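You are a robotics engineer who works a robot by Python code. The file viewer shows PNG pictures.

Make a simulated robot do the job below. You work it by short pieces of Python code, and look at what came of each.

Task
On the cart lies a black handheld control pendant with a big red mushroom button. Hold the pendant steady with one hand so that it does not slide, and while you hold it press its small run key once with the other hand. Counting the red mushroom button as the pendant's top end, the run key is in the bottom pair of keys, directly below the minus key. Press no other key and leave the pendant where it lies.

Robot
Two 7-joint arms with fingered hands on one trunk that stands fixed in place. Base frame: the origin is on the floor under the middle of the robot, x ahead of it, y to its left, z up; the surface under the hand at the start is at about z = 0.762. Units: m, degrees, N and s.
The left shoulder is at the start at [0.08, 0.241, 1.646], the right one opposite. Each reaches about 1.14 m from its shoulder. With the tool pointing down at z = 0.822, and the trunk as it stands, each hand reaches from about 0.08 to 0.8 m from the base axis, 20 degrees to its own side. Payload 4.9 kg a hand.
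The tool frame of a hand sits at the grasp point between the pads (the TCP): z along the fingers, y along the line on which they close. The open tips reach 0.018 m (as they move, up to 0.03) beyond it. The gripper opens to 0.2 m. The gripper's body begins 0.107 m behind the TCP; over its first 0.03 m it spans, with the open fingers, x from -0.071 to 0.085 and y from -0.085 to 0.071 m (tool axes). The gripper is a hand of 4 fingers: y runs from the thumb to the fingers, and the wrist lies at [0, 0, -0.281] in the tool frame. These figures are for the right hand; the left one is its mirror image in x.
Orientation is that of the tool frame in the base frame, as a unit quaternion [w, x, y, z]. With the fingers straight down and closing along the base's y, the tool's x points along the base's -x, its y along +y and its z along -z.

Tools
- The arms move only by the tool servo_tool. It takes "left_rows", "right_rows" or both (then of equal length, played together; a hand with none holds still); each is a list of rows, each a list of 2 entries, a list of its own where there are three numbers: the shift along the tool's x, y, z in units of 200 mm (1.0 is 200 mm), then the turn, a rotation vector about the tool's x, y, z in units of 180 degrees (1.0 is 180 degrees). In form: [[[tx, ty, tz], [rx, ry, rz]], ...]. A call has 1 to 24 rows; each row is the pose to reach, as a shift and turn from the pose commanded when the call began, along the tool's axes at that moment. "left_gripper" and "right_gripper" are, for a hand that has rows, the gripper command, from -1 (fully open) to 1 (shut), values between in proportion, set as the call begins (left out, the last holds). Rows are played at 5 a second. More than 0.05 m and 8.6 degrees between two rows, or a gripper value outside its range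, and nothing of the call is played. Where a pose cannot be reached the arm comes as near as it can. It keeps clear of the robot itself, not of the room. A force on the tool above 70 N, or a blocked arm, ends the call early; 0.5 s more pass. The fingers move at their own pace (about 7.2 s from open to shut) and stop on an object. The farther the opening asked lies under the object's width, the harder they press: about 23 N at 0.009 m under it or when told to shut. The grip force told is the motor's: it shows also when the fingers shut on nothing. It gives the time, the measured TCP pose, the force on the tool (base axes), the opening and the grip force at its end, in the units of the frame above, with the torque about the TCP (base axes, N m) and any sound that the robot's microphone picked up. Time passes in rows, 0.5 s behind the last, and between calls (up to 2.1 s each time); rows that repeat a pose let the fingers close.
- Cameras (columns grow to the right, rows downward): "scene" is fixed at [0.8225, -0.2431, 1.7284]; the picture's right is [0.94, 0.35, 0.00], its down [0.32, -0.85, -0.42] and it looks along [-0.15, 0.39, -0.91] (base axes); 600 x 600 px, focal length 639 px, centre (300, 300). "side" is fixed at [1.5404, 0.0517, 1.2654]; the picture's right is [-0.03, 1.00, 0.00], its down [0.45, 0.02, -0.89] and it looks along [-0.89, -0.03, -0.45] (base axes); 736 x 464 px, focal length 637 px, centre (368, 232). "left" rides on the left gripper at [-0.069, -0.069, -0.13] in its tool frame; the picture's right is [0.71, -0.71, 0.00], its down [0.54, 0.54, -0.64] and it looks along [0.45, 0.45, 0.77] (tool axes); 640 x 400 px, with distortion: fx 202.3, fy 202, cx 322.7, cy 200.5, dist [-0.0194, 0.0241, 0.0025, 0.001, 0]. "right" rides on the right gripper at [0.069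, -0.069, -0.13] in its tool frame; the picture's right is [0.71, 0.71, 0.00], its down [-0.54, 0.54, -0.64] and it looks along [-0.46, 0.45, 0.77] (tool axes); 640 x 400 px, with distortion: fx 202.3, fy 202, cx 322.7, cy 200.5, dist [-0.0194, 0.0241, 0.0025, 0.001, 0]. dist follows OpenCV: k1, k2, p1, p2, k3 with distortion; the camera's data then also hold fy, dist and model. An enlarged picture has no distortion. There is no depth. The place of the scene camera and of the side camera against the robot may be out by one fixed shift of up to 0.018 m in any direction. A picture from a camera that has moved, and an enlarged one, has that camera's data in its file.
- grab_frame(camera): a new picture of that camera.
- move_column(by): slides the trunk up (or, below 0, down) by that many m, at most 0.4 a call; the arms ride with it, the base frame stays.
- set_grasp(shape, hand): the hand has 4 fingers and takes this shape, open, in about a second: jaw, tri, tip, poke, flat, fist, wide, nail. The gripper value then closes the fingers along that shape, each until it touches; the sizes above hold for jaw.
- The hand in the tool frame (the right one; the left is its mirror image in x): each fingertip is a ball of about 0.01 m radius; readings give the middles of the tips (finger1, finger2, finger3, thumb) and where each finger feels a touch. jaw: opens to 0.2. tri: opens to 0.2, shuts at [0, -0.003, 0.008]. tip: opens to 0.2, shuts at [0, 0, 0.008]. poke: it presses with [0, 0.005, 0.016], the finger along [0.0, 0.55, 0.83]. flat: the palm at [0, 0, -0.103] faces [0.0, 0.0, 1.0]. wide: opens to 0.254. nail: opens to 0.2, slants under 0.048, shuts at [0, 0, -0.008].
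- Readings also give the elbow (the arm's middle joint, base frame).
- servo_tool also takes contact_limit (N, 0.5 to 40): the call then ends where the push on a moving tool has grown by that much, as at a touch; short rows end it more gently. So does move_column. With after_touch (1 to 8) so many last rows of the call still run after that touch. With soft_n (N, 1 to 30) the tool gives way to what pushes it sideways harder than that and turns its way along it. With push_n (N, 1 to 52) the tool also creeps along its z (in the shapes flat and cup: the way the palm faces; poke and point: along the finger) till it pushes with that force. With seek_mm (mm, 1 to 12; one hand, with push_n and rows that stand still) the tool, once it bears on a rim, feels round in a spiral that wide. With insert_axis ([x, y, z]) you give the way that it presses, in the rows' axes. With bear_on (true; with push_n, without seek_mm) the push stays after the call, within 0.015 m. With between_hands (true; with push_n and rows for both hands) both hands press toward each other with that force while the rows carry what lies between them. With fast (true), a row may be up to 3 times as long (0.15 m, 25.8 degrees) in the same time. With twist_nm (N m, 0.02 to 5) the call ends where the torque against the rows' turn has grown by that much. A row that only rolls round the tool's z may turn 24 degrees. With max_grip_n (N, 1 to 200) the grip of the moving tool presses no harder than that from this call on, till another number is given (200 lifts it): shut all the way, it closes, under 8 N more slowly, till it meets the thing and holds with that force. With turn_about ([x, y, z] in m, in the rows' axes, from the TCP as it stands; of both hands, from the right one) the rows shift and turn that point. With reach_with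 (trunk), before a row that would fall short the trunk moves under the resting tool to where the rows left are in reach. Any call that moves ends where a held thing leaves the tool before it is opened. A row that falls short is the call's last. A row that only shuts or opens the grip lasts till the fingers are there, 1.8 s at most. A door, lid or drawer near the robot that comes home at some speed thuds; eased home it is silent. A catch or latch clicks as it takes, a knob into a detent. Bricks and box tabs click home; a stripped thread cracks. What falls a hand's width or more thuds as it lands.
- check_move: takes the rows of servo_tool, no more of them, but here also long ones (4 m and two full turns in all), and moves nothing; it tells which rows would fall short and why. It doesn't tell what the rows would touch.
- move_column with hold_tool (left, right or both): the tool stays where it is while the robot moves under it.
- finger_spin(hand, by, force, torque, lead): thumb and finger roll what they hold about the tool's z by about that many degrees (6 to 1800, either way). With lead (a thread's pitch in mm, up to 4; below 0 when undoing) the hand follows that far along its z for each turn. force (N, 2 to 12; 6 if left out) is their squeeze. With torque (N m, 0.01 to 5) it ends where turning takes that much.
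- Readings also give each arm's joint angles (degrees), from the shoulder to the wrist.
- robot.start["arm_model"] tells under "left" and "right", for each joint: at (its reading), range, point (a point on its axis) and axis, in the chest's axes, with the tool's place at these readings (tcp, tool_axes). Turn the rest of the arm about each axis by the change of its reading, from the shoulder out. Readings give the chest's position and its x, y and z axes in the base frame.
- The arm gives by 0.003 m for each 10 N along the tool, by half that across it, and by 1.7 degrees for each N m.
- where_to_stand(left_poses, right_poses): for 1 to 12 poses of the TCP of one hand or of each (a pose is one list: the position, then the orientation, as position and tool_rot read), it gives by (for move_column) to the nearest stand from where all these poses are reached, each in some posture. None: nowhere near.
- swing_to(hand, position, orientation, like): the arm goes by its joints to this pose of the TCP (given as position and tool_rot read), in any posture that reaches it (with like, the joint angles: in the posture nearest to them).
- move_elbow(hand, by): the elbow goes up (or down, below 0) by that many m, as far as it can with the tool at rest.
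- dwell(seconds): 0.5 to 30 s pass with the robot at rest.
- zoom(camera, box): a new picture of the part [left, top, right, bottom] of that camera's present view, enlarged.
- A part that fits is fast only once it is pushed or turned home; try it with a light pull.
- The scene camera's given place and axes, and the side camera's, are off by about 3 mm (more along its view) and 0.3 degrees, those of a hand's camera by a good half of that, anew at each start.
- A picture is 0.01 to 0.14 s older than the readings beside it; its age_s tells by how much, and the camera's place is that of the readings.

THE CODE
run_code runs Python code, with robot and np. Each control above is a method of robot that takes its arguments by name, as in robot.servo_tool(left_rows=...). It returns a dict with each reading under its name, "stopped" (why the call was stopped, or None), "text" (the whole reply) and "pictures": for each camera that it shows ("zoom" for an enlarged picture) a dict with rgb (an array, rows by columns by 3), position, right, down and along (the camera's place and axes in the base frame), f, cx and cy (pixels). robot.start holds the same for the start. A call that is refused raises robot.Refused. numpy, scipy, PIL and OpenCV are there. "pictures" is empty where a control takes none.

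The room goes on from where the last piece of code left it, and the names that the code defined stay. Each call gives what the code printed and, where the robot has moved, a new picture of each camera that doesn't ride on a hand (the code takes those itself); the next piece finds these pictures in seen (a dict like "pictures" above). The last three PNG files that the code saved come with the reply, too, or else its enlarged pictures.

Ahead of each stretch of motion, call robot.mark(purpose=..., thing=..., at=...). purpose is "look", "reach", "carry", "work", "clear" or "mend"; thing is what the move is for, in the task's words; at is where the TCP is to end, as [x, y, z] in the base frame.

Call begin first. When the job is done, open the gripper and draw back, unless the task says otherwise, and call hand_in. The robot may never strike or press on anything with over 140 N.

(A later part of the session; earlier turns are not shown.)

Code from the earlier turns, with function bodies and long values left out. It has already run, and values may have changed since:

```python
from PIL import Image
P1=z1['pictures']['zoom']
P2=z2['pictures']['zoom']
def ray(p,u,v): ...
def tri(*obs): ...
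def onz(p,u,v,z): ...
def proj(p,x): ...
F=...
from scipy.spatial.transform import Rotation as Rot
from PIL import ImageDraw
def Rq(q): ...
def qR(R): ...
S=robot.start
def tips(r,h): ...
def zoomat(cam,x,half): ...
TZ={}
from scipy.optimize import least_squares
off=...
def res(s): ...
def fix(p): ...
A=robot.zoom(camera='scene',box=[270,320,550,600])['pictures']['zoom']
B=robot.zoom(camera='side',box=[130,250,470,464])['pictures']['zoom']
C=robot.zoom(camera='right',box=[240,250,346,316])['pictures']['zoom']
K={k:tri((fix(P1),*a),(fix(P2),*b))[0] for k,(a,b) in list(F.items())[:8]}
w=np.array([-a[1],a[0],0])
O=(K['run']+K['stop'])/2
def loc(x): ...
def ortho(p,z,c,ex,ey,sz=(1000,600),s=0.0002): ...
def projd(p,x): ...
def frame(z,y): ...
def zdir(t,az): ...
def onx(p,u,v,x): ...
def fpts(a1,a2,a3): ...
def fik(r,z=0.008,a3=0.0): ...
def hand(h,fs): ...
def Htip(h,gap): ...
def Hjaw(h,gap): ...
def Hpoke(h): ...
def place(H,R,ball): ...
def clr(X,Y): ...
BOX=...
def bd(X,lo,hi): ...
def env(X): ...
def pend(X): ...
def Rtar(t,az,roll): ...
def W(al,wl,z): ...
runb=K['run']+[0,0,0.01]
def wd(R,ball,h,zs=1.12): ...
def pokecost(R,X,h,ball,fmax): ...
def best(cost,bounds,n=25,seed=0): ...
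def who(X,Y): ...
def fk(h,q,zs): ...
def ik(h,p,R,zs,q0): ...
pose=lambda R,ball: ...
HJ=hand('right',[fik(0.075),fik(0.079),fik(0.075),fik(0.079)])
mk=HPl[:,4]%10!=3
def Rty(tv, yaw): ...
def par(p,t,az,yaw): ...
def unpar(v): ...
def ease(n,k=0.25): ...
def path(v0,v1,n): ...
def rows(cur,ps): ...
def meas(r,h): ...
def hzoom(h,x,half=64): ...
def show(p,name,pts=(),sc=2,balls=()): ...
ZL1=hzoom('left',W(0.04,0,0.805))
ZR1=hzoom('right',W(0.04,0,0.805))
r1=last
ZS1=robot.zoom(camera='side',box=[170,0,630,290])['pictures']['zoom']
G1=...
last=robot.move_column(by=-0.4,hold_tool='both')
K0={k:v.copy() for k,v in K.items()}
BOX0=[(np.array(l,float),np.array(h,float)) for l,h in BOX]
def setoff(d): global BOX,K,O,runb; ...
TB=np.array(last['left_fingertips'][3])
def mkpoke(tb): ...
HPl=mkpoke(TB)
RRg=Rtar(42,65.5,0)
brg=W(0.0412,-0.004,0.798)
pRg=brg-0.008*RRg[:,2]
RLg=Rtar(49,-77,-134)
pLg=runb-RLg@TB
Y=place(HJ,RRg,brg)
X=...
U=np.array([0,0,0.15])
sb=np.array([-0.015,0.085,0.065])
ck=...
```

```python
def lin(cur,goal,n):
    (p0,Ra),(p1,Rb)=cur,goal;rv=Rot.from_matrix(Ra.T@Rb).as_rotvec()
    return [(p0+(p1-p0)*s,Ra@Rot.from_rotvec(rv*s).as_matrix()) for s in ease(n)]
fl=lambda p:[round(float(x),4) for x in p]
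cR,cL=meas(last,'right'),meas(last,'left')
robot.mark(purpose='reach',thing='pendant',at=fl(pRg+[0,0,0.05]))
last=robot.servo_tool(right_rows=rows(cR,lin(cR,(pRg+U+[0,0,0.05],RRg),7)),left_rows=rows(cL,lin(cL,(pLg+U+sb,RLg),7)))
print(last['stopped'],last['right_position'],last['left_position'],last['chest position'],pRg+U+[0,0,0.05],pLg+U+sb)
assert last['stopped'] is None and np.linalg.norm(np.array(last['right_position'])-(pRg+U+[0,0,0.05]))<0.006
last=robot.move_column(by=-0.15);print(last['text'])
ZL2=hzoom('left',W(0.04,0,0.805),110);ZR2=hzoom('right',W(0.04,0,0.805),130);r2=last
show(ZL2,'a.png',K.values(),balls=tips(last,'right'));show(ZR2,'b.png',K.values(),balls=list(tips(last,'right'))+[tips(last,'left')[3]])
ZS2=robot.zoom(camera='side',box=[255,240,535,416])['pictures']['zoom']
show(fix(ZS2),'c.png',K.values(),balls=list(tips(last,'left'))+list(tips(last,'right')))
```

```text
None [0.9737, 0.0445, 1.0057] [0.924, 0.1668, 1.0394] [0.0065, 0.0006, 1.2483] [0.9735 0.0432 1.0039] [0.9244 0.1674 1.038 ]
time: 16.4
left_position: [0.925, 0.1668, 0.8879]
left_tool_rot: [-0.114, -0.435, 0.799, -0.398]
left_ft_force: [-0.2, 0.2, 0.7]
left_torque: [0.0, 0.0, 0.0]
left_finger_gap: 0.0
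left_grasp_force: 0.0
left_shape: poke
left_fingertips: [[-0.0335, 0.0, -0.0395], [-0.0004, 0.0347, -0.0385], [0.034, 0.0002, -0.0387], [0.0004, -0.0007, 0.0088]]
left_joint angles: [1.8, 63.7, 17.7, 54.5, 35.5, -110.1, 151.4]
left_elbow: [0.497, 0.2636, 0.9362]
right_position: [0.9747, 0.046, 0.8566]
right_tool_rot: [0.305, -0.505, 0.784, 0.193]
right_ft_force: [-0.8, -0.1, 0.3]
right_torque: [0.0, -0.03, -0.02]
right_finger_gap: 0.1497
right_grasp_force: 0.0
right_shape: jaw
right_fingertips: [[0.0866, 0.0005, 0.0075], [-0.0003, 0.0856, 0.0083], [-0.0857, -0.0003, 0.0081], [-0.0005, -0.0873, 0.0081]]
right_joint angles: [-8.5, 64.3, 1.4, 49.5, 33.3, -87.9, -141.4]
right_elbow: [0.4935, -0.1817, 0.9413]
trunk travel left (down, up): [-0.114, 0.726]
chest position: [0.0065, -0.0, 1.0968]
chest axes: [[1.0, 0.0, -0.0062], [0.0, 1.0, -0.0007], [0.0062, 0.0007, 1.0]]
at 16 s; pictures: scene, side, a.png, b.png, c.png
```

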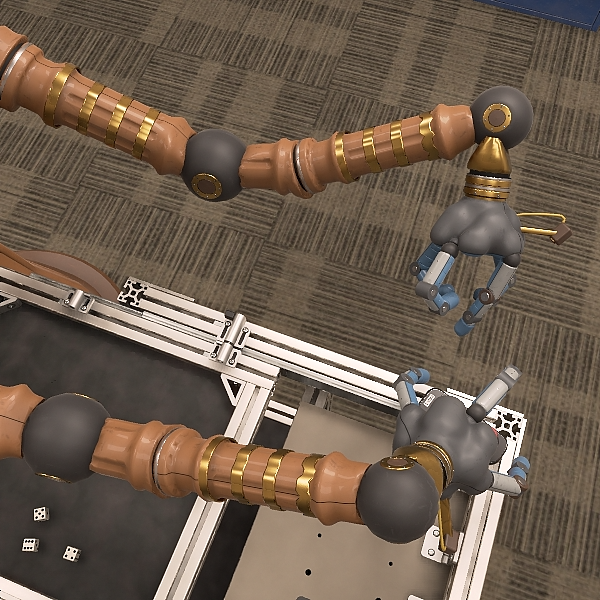

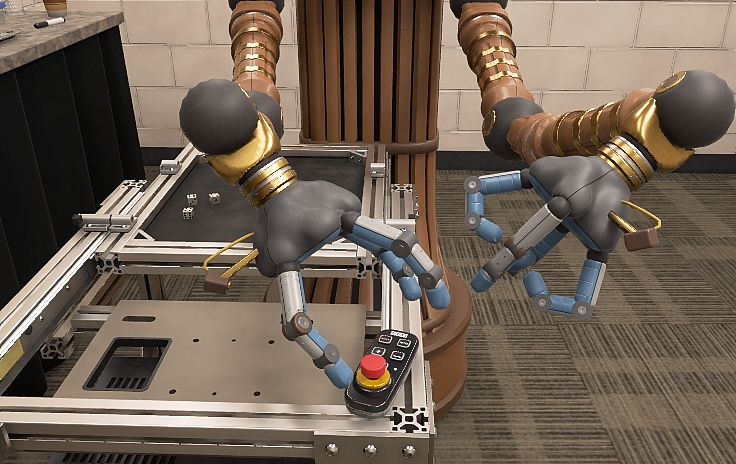

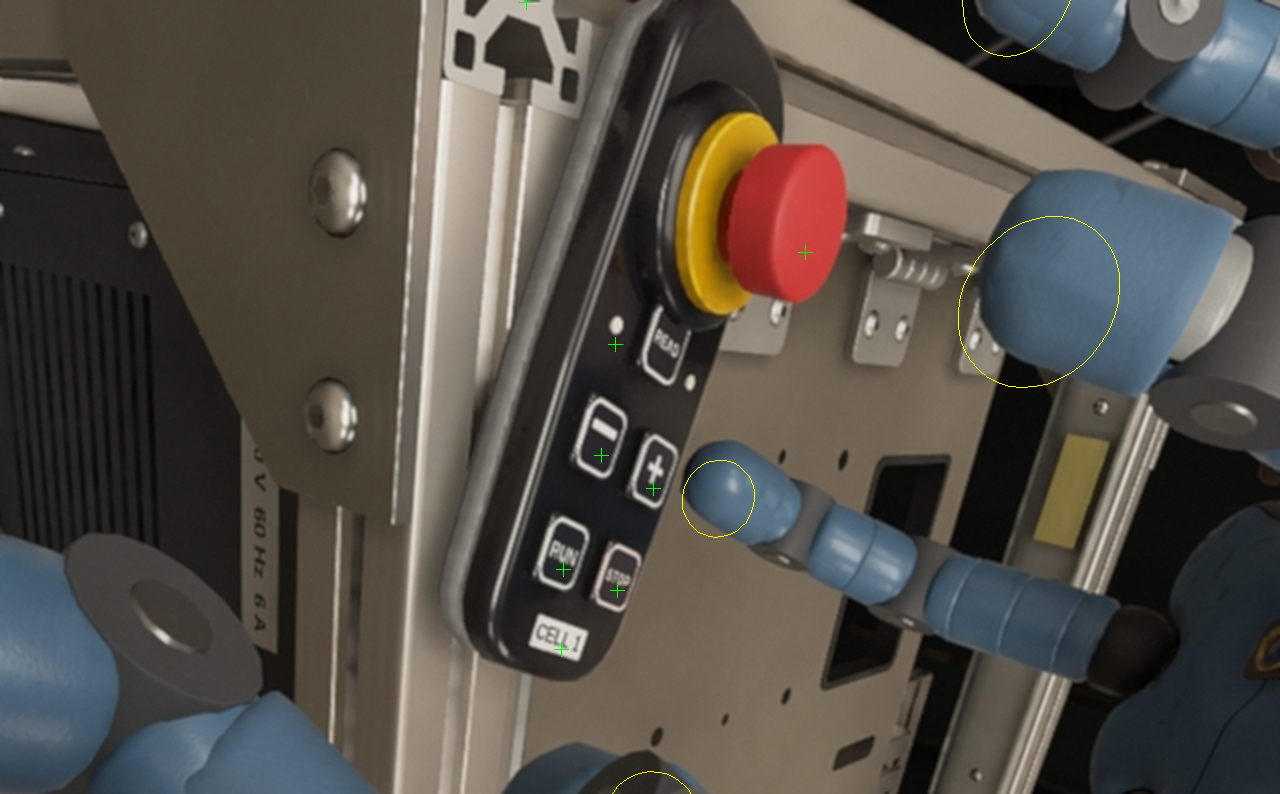

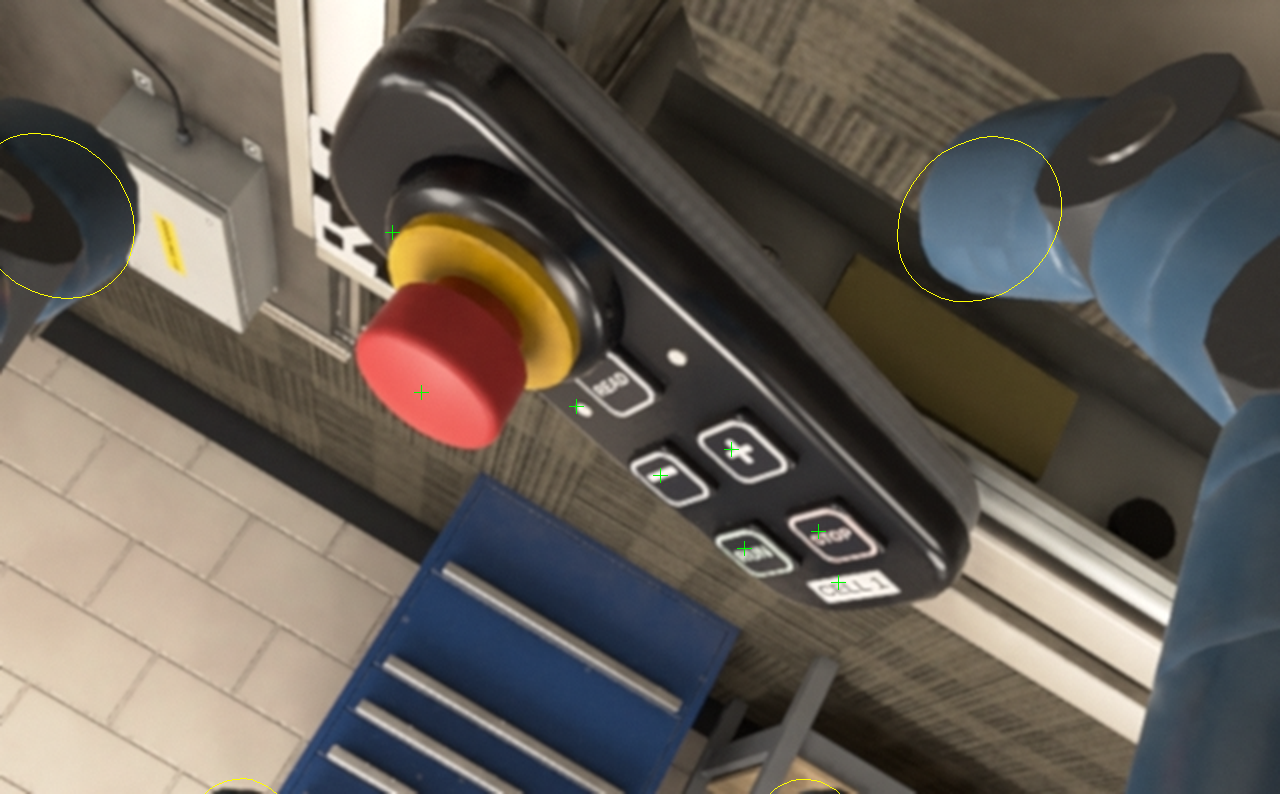

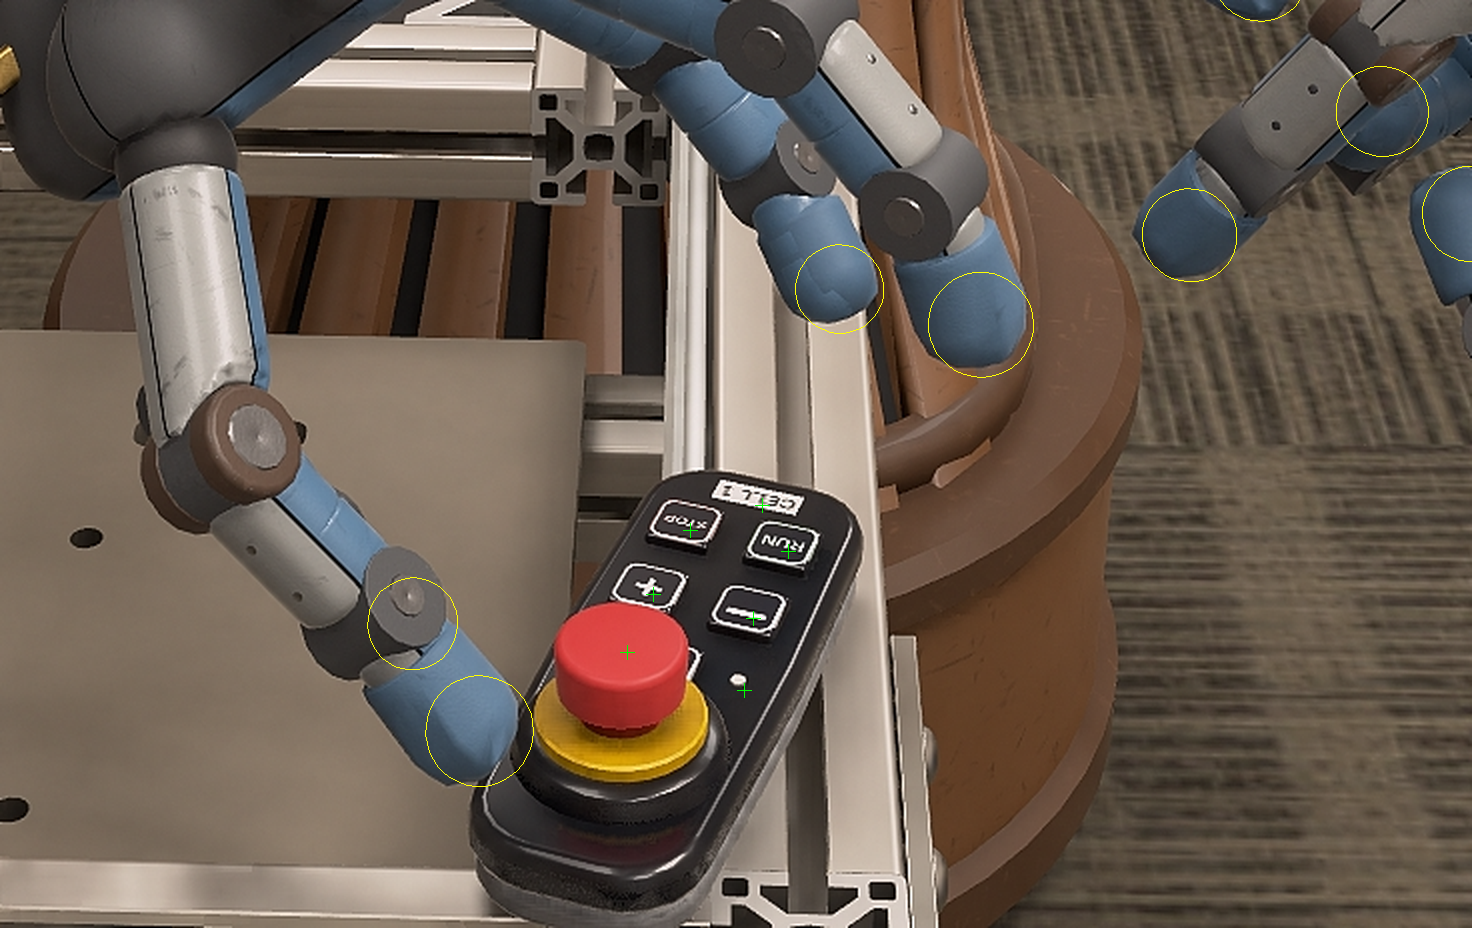

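```python
G2={'run':((564,553),(753,553)),'stop':((618,577),(832,536)),'minus':((604,437),(668,479)),'plus':((655,470),(741,452)),'led':((616,325),(585,410)),'label':((558,637),(854,587))}
G0={'run':(750,398),'stop':(704,357),'minus':(668,420),'plus':(622,381),'led':(610,439),'label':(787,355)}
OB=[]
for k in G1:
    OB+=[('left',ZL1,k,np.array(G1[k][0])/2),('right',ZR1,k,np.array(G1[k][1])/2),('left',ZL2,k,np.array(G2[k][0])/2),('right',ZR2,k,np.array(G2[k][1])/2),('right',C,k,np.array(G0[k])/2),('scene',P1,k,np.array(F[k][0])),('side',P2,k,np.array(F[k][1]))]
TO=[(k[0],TZ[k],tips(S,k[1])[k[2]],proj(TZ[k],tips(S,k[1])[k[2]])+d) for k,d in off.items()]
tr,tl=tips(r2,'right'),tips(r2,'left')
TO+=[('side',ZS2,tr[1],np.array([833,281])/2),('side',ZS2,tr[2],np.array([974,316])/2),('side',ZS2,tr[3],np.array([465,727])/2),('side',ZS2,tl[3],np.array([1186,231])/2),('left',ZL2,tr[0],np.array([724,485])/2),('left',ZL2,tr[2],np.array([1060,272])/2)]
tr,tl=tips(r1,'right'),tips(r1,'left')
TO+=[('side',ZS1,tr[0],np.array([248,543])/2),('side',ZS1,tr[3],np.array([158,540])/2),('side',ZS1,tl[3],np.array([1153,434])/2)]
names=list(G1);cams=['left','right','scene','side']
def adj(c,p,v):
    i=cams.index(c);e=v[6*i:6*i+6];M=np.c_[p['right'],p['down'],p['along']];q=dict(p)
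    q['position']=p['position']+M@e[:3]+(v[24:27] if i>1 else 0);M=M@Rot.from_rotvec(e[3:]).as_matrix()
    q['right'],q['down'],q['along']=M.T;return q
def miss(q,x,uv):
    o,d=ray(q,*uv);return np.cross(x-o,d)
sig=np.r_[[.0012,.0012,.002,.002,.002,.002]*2,[.002,.002,.004,.0035,.0035,.0035]*2,[.01]*3]
def res(v):
    o=[v[:27]/sig]
    for c,p,k,uv in OB:i=27+3*names.index(k);o.append(miss(adj(c,p,v),v[i:i+3],uv)/0.0008)
    for c,p,x,uv in TO:o.append(miss(adj(c,p,v),x,uv)/0.0015)
    return np.concatenate(o)
f=least_squares(res,np.r_[np.zeros(27),np.concatenate([K[k] for k in names])],x_scale=0.001);BA=f.x
cov=np.linalg.inv(f.jac.T@f.jac)
print(BA[:24].reshape(4,6),BA[24:27],np.abs(f.fun).max(),np.sqrt(np.diag(cov))[27:30])
for i,k in enumerate(names):print(k,BA[27+3*i:30+3*i],BA[27+3*i:30+3*i]-K[k])
print('post',tri((adj('scene',P1,BA),*F['post'][0]),(adj('side',P2,BA),*F['post'][1]),(adj('left',ZL1,BA),413/2,84/2)))
print('plate',tri((adj('scene',A,BA),557/2,887/2),(adj('side',B,BA),549/2,623/2)))
```

```text
[[-0.0002  0.002   0.0041 -0.0005  0.0009  0.0003]
 [-0.0009 -0.0009  0.0032  0.0032  0.0008 -0.0026]
 [-0.0006  0.0001 -0.005  -0.0006  0.0001 -0.0029]
 [ 0.0009  0.0014 -0.0003 -0.003  -0.0015 -0.0003]] [ 0.009   0.0021 -0.0028] 2.0297581070714172 [0.0006 0.0006 0.0007]
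run [0.9409 0.0752 0.8075] [-0.0003 -0.0003 -0.0003]
stop [0.9338 0.0535 0.8075] [-0.0005 -0.0004 -0.0005]
minus [0.9648 0.0673 0.8077] [-0.0002 -0.0003 -0.0002]
plus [0.9575 0.0457 0.8076] [-0.     -0.0003 -0.0002]
led [0.9864 0.0653 0.8056] [-0.0003 -0.0002 -0.0001]
label [0.9207 0.0698 0.8052] [-0.0008 -0.0002 -0.0009]
post (array([1.0413, 0.0802, 0.7852]), [np.float64(0.0002942319132626052), np.float64(0.000256104196783746), np.float64(0.0001814173770179741)])
plate (array([ 0.9402, -0.1053,  0.7252]), [np.float64(0.0002657403094353591), np.float64(0.0002657403094353215)])
at 16 s; pictures: none, as the robot has not moved
```

```python
setoff(np.array([0.0042,0.0012,0.0007]))
brg=W(0.0412,-0.003,0.7992);pRg=brg-0.008*RRg[:,2]
cR=meas(last,'right')
robot.mark(purpose='reach',thing='pendant',at=fl(pRg))
last=robot.servo_tool(right_rows=rows(cR,lin(cR,(pRg,RRg),10)),contact_limit=5);print(pRg);print(last['text'])
print([loc(t) for t in tips(last,'right')])
def look(balls=True):
    global ZL,ZR,ZS
    ZL=adj('left',hzoom('left',W(0.035,0,0.805),150),BA);ZR=adj('right',hzoom('right',W(0.05,0,0.805),150),BA)
    ZS=adj('side',robot.zoom(camera='side',box=[270,280,530,444])['pictures']['zoom'],BA)
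    b=list(tips(last,'right'))+[tips(last,'left')[3]] if balls else []
    show(ZL,'a.png',[K['run']],balls=b);show(ZR,'b.png',[K['run']],balls=b);show(ZS,'c.png',[K['run']],balls=b)
look()
```

```text
[0.9735 0.0438 0.8051]
time: 19.7
left_position: [0.9241, 0.1676, 0.8879]
left_tool_rot: [-0.114, -0.435, 0.799, -0.398]
left_ft_force: [-0.5, 0.1, -0.5]
left_torque: [0.0, -0.03, -0.03]
left_finger_gap: 0.0
left_grasp_force: 0.0
left_shape: poke
left_fingertips: [[-0.0335, 0.0, -0.0395], [-0.0004, 0.0347, -0.0385], [0.034, 0.0002, -0.0387], [0.0004, -0.0007, 0.0088]]
left_joint angles: [1.8, 63.6, 17.7, 54.6, 35.5, -110.1, 151.4]
left_elbow: [0.498, 0.2669, 0.9315]
right_position: [0.9724, 0.0415, 0.8048]
right_tool_rot: [0.302, -0.504, 0.786, 0.192]
right_ft_force: [0.6, 0.0, 0.3]
right_torque: [0.0, 0.0, 0.01]
right_finger_gap: 0.1497
right_grasp_force: 0.2
right_shape: jaw
right_fingertips: [[0.0866, 0.0005, 0.0075], [-0.0003, 0.0856, 0.0083], [-0.0857, -0.0003, 0.0081], [-0.0005, -0.0873, 0.0081]]
right_joint angles: [-8.2, 61.4, 1.2, 48.3, 33.6, -85.0, -143.5]
right_elbow: [0.4872, -0.1823, 0.9198]
right joints allow a turn about the tool's z of: [340.0, -30.0]
trunk travel left (down, up): [-0.114, 0.726]
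chest position: [0.0068, -0.0, 1.0967]
chest axes: [[1.0, 0.0, -0.0064], [0.0, 1.0, -0.0007], [0.0064, 0.0007, 1.0]]
[array([ 0.0332, -0.0698,  0.7413]), array([-0.0441,  0.0046,  0.7986]), array([0.0483, 0.0578, 0.8561]), array([ 0.1277, -0.015 ,  0.7993])]
at 20 s; pictures: scene, side, a.png, b.png, c.png
```

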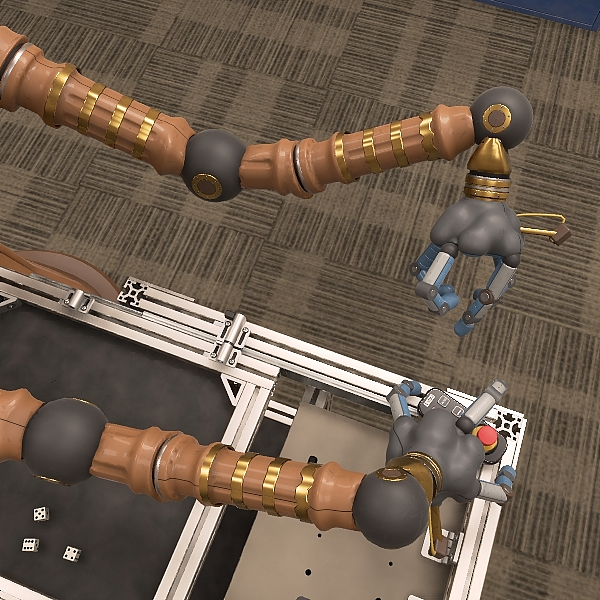

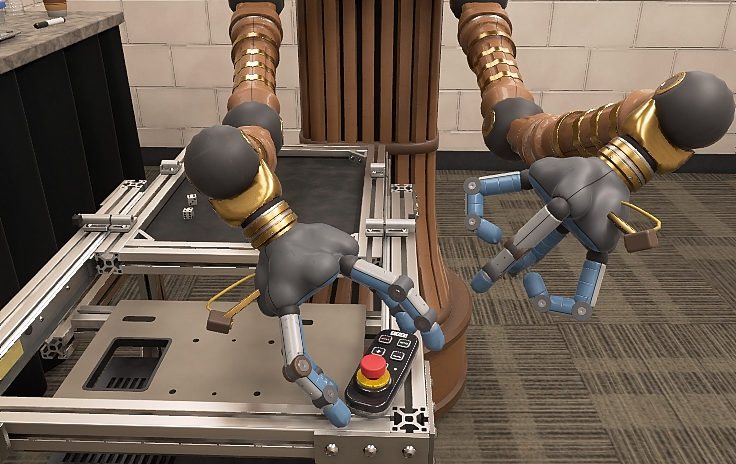

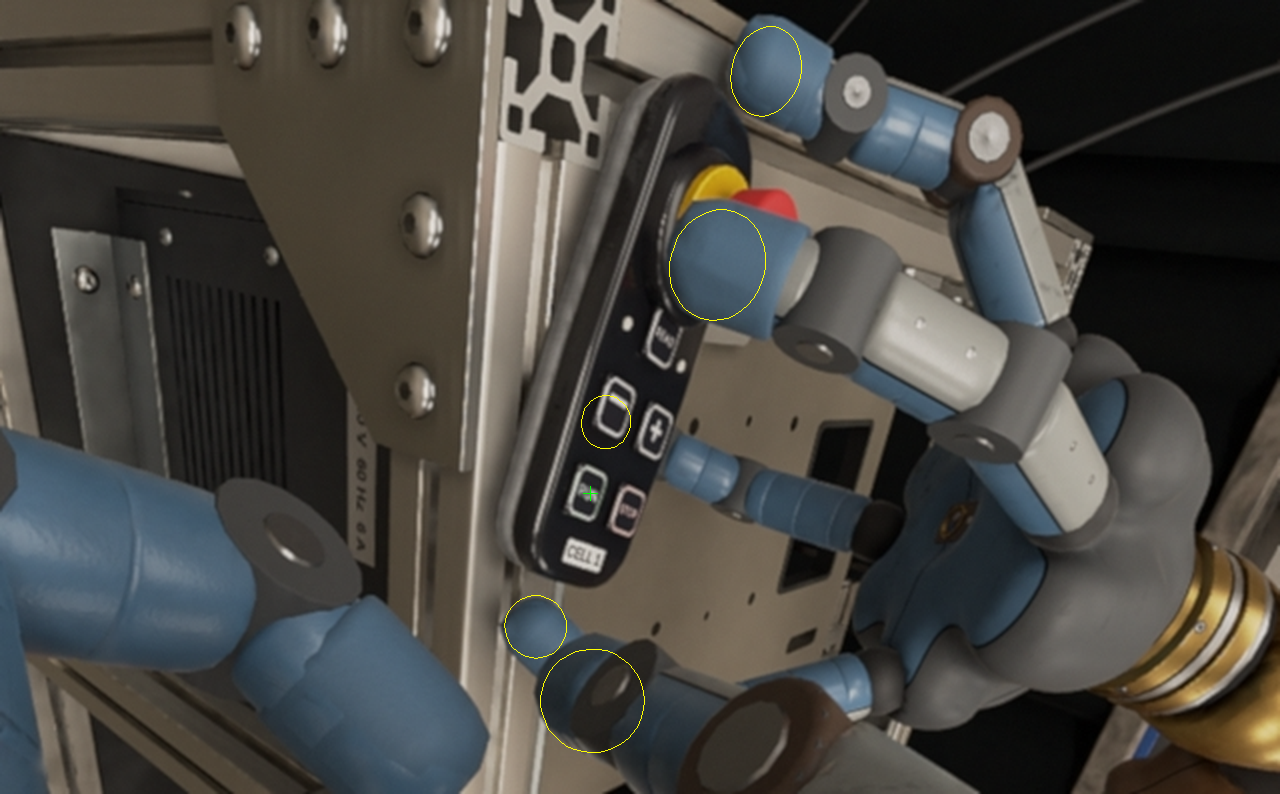

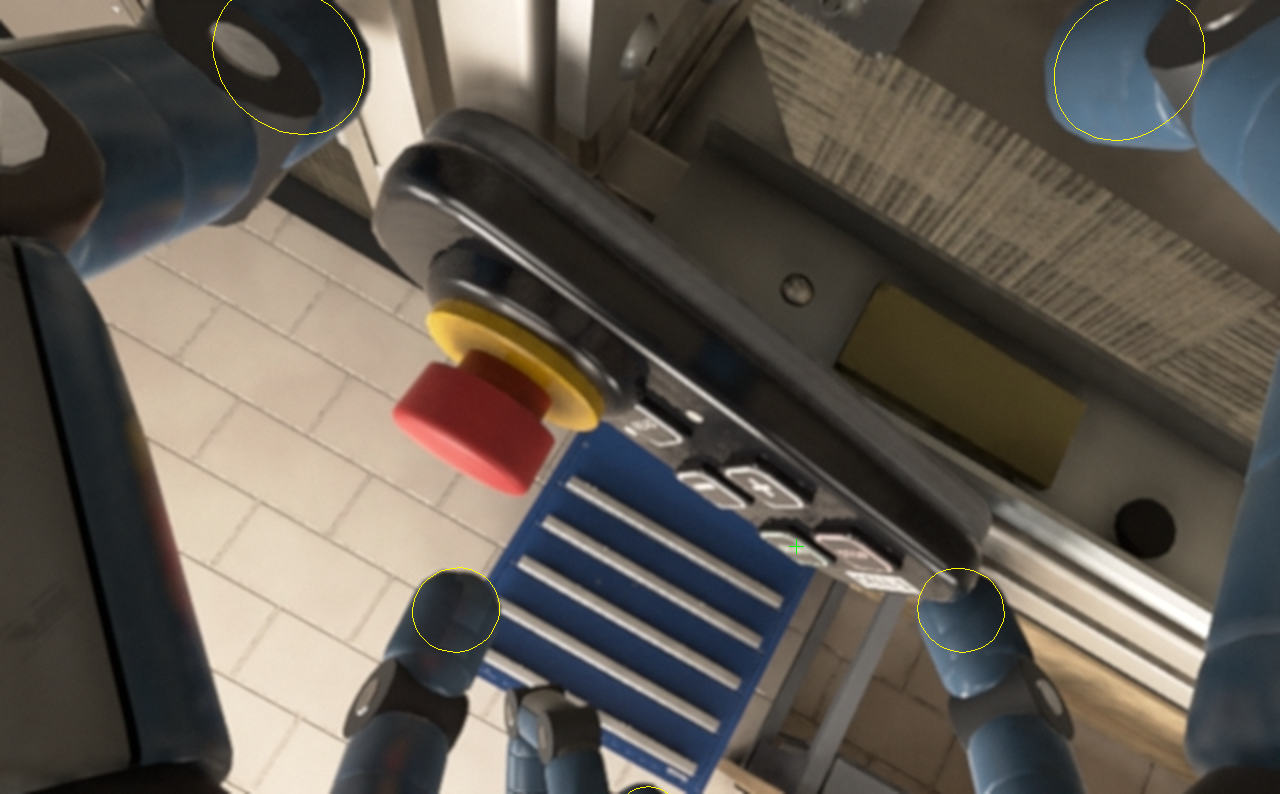

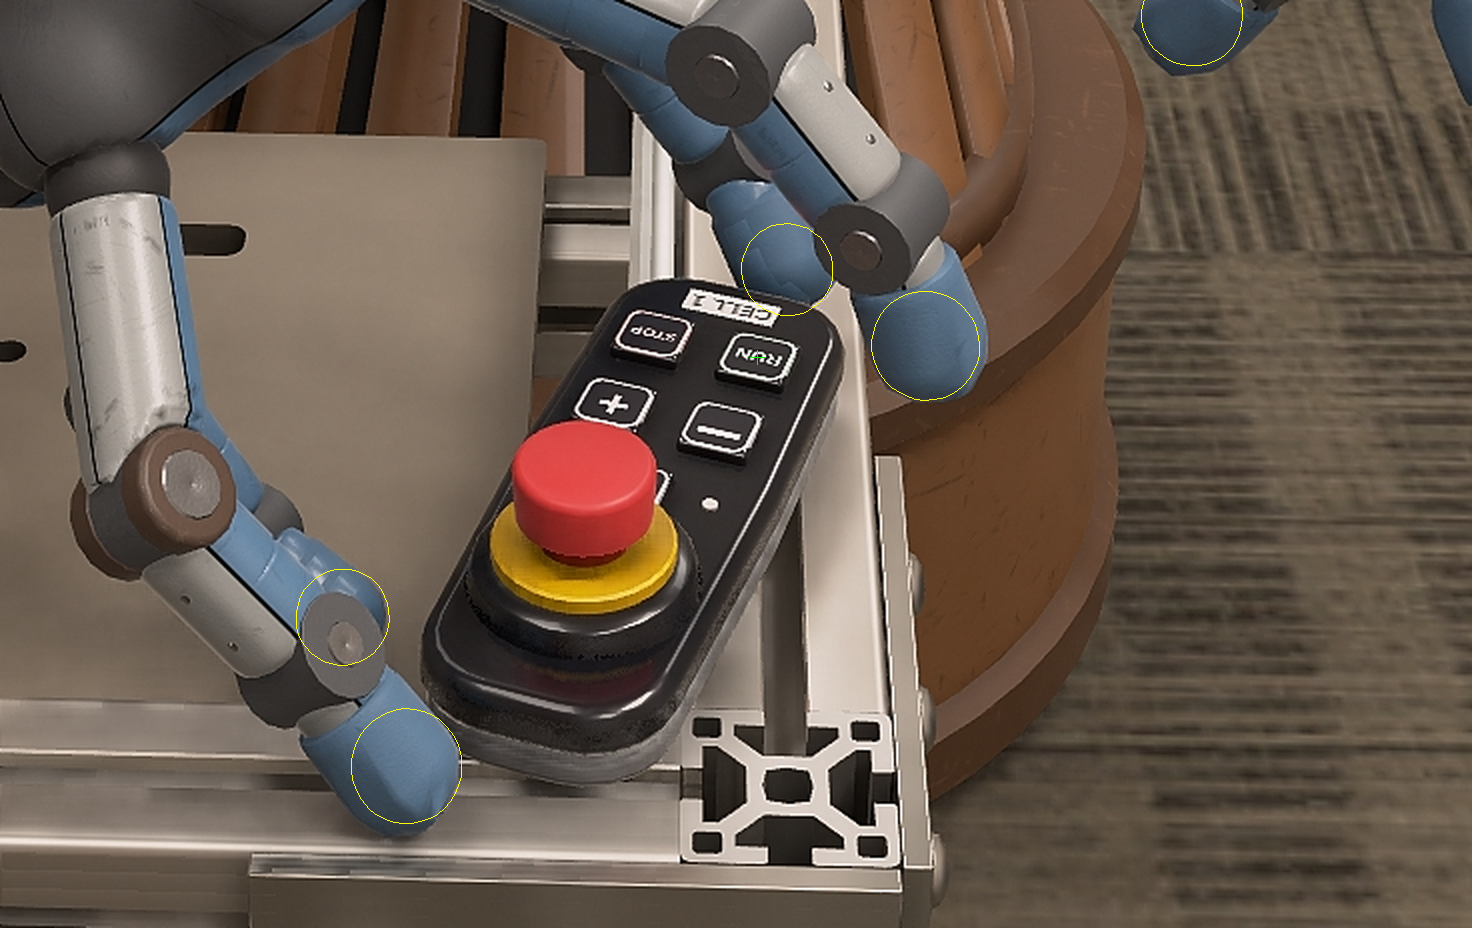

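```python
cR=meas(last,'right')
goal=cR[0]+0.002*w
robot.mark(purpose='work',thing='hold the pendant steady',at=fl(goal))
last=robot.servo_tool(right_rows=rows(cR,[(goal,cR[1])]*6),right_gripper=-0.30,max_grip_n=15);print(last['text'])
print([loc(t) for t in tips(last,'right')])
look()
```

```text
time: 21.4
left_position: [0.9242, 0.1675, 0.8879]
left_tool_rot: [-0.114, -0.435, 0.799, -0.398]
left_ft_force: [0.4, 0.4, 0.2]
left_mean force: [0.01, 0.2, -0.24]
left_torque: [0.02, 0.05, 0.03]
left_finger_gap: 0.0
left_grasp_force: 0.2
left_shape: poke
left_fingertips: [[-0.0335, 0.0, -0.0395], [-0.0004, 0.0347, -0.0385], [0.034, 0.0002, -0.0387], [0.0004, -0.0007, 0.0088]]
left_joint angles: [1.7, 63.6, 17.7, 54.6, 35.5, -110.1, 151.4]
left_elbow: [0.498, 0.2669, 0.9315]
right_position: [0.9728, 0.0425, 0.8047]
right_tool_rot: [0.301, -0.504, 0.786, 0.193]
right_ft_force: [0.3, 0.1, -0.6]
right_mean force: [-0.18, 0.05, 0.12]
right_torque: [0.01, 0.03, 0.01]
right_finger_gap: 0.1257
right_grasp_force: 2.2
right_shape: jaw
right_fingertips: [[0.063, 0.0004, 0.0079], [0.0001, 0.0752, 0.0084], [-0.0634, -0.0004, 0.0083], [0.0002, -0.0788, 0.0076]]
right_touch: [-, [-0.0006, 0.0687, 0.0092], -, [0.0004, -0.0718, 0.008]]
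right_joint angles: [-8.4, 61.7, 1.1, 47.6, 33.6, -84.6, -143.6]
right_elbow: [0.4902, -0.184, 0.9204]
right joints allow a turn about the tool's z of: [340.0, -30.0]
trunk travel left (down, up): [-0.114, 0.726]
chest position: [0.0068, -0.0, 1.0967]
chest axes: [[1.0, -0.0001, -0.0065], [0.0001, 1.0, -0.0007], [0.0065, 0.0007, 1.0]]
[array([ 0.0353, -0.0511,  0.7567]), array([-0.0337,  0.0042,  0.7984]), array([0.0467, 0.0426, 0.8409]), array([ 0.1192, -0.0138,  0.7989])]
at 21 s; pictures: scene, side, a.png, b.png, c.png
```

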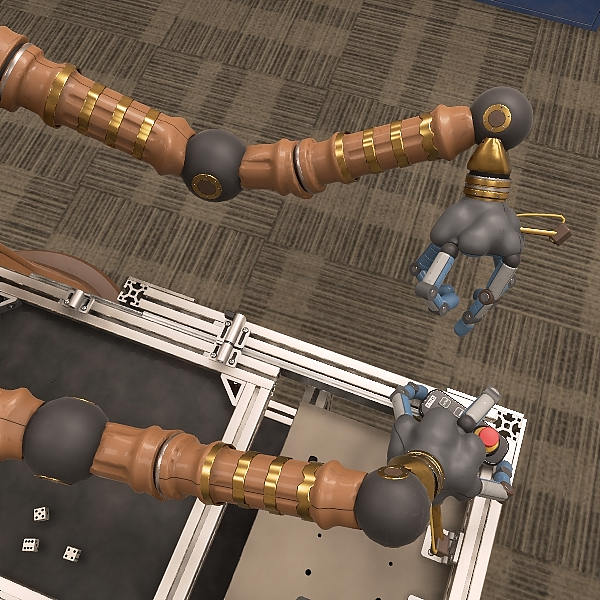

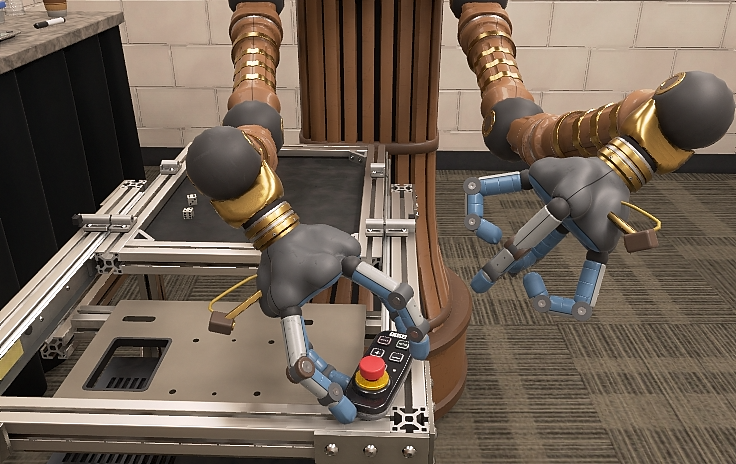

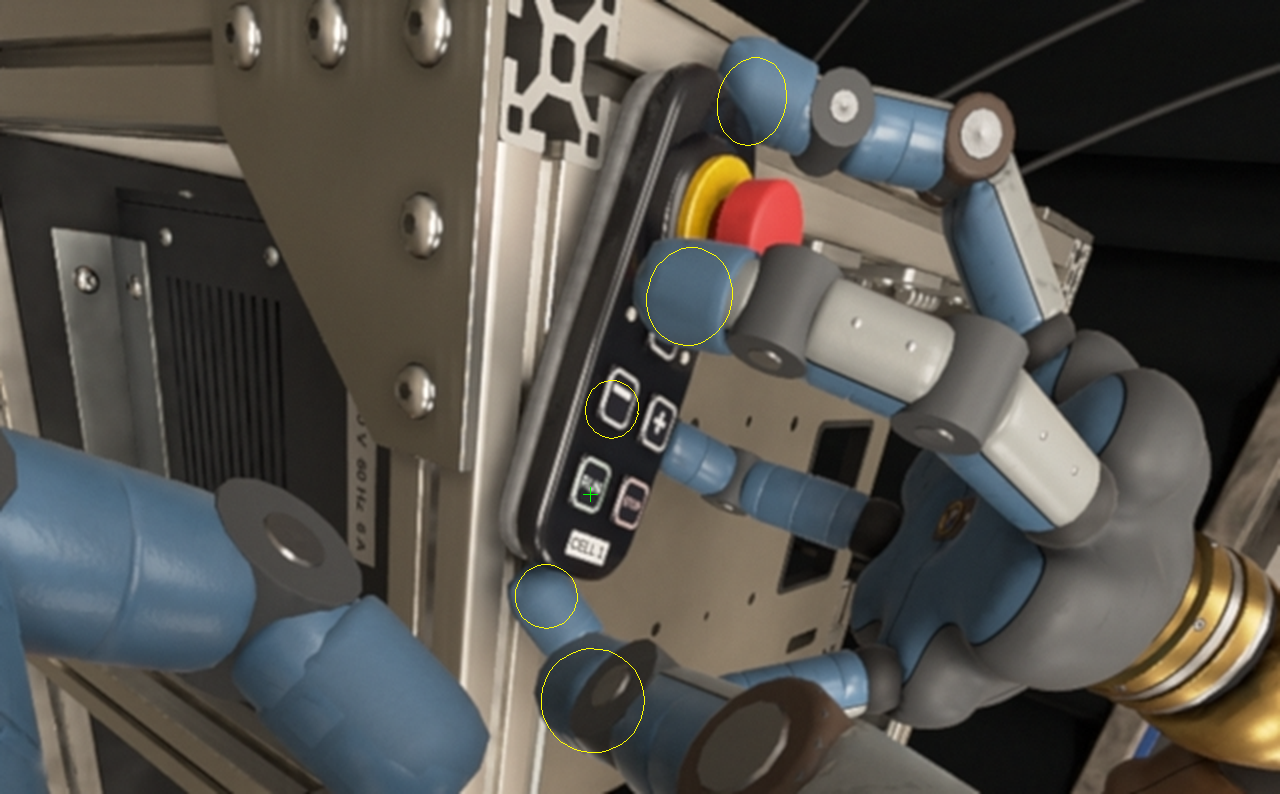

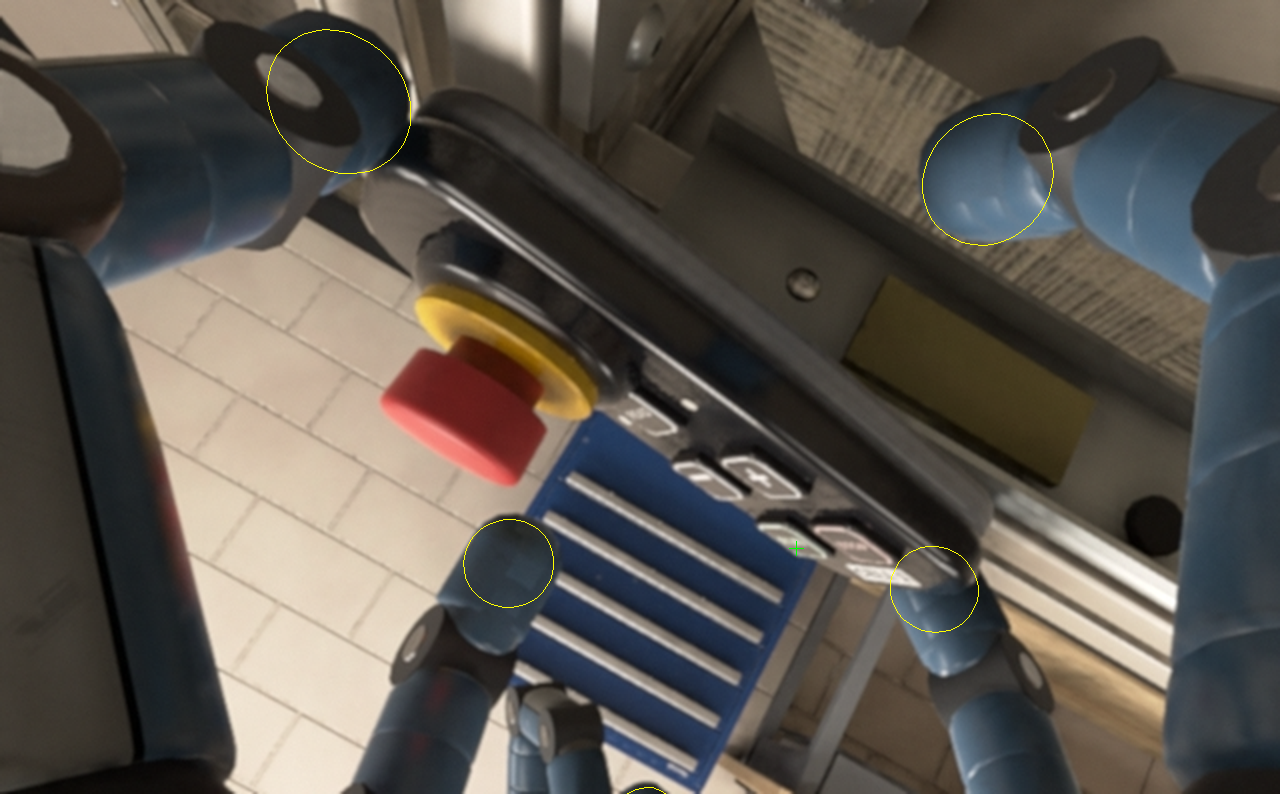

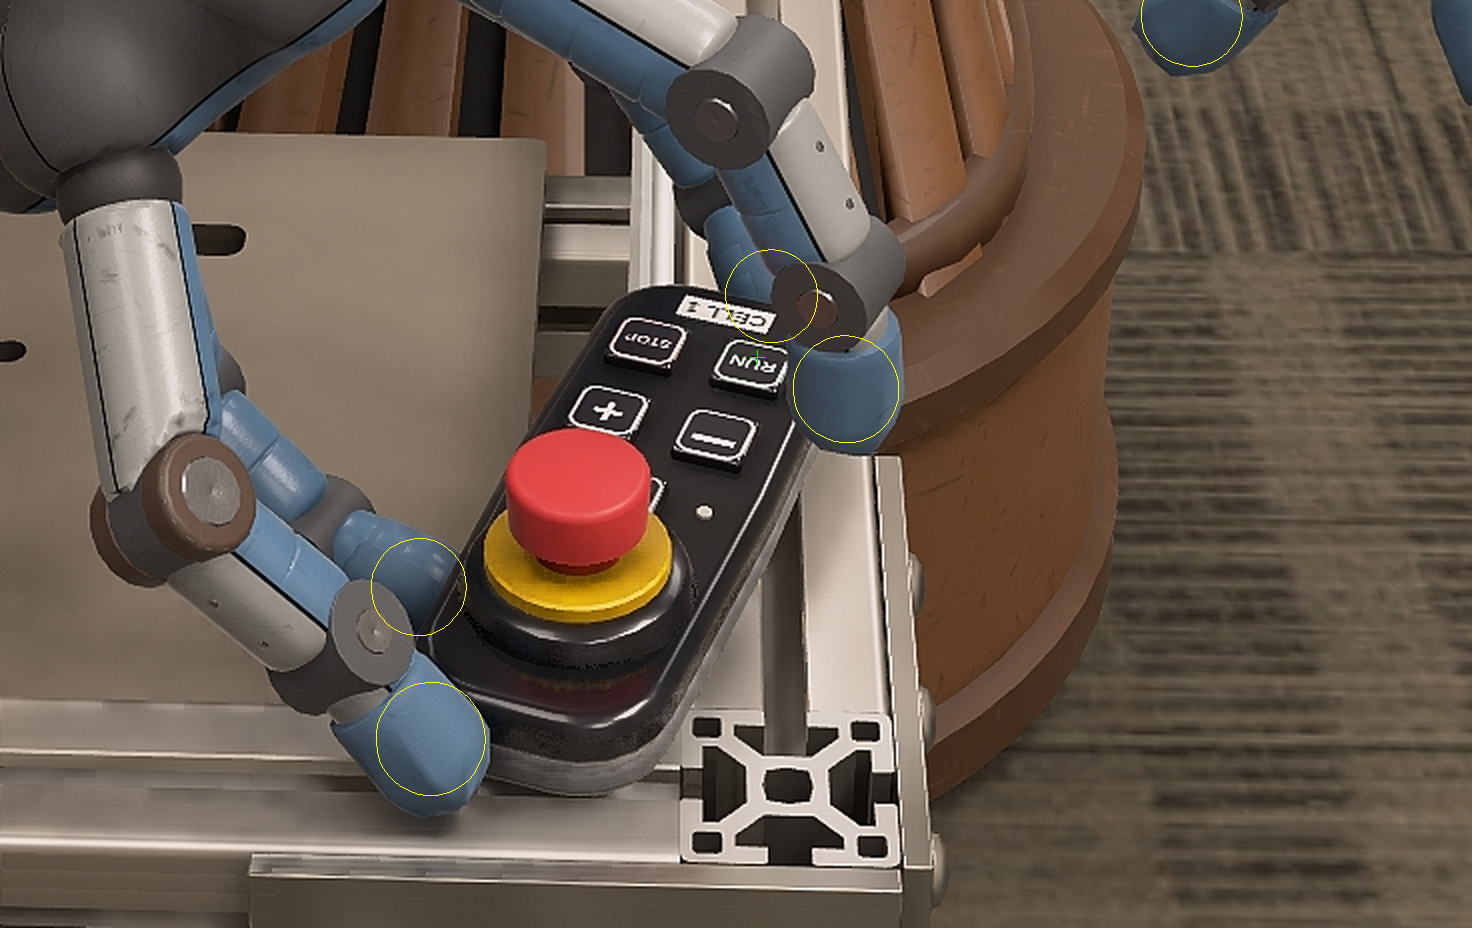

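```python
ck=robot.check_move(right_rows=[[[0,0,0],[0,0,0]]]);print(ck['text'])
g=robot.grab_frame(camera='right');print(g['text'],list(g.keys()))
look()
```

```text
every row is in reach
right fingertips at the last pose, as now bent (base frame): [[0.956, 0.005, 0.756], [0.907, 0.079, 0.798], [0.995, 0.09, 0.84], [1.047, 0.015, 0.798]]
taken ['stopped', 'text', 'taken', 'pictures']
at 21 s; pictures: scene, side, a.png, b.png, c.png
```

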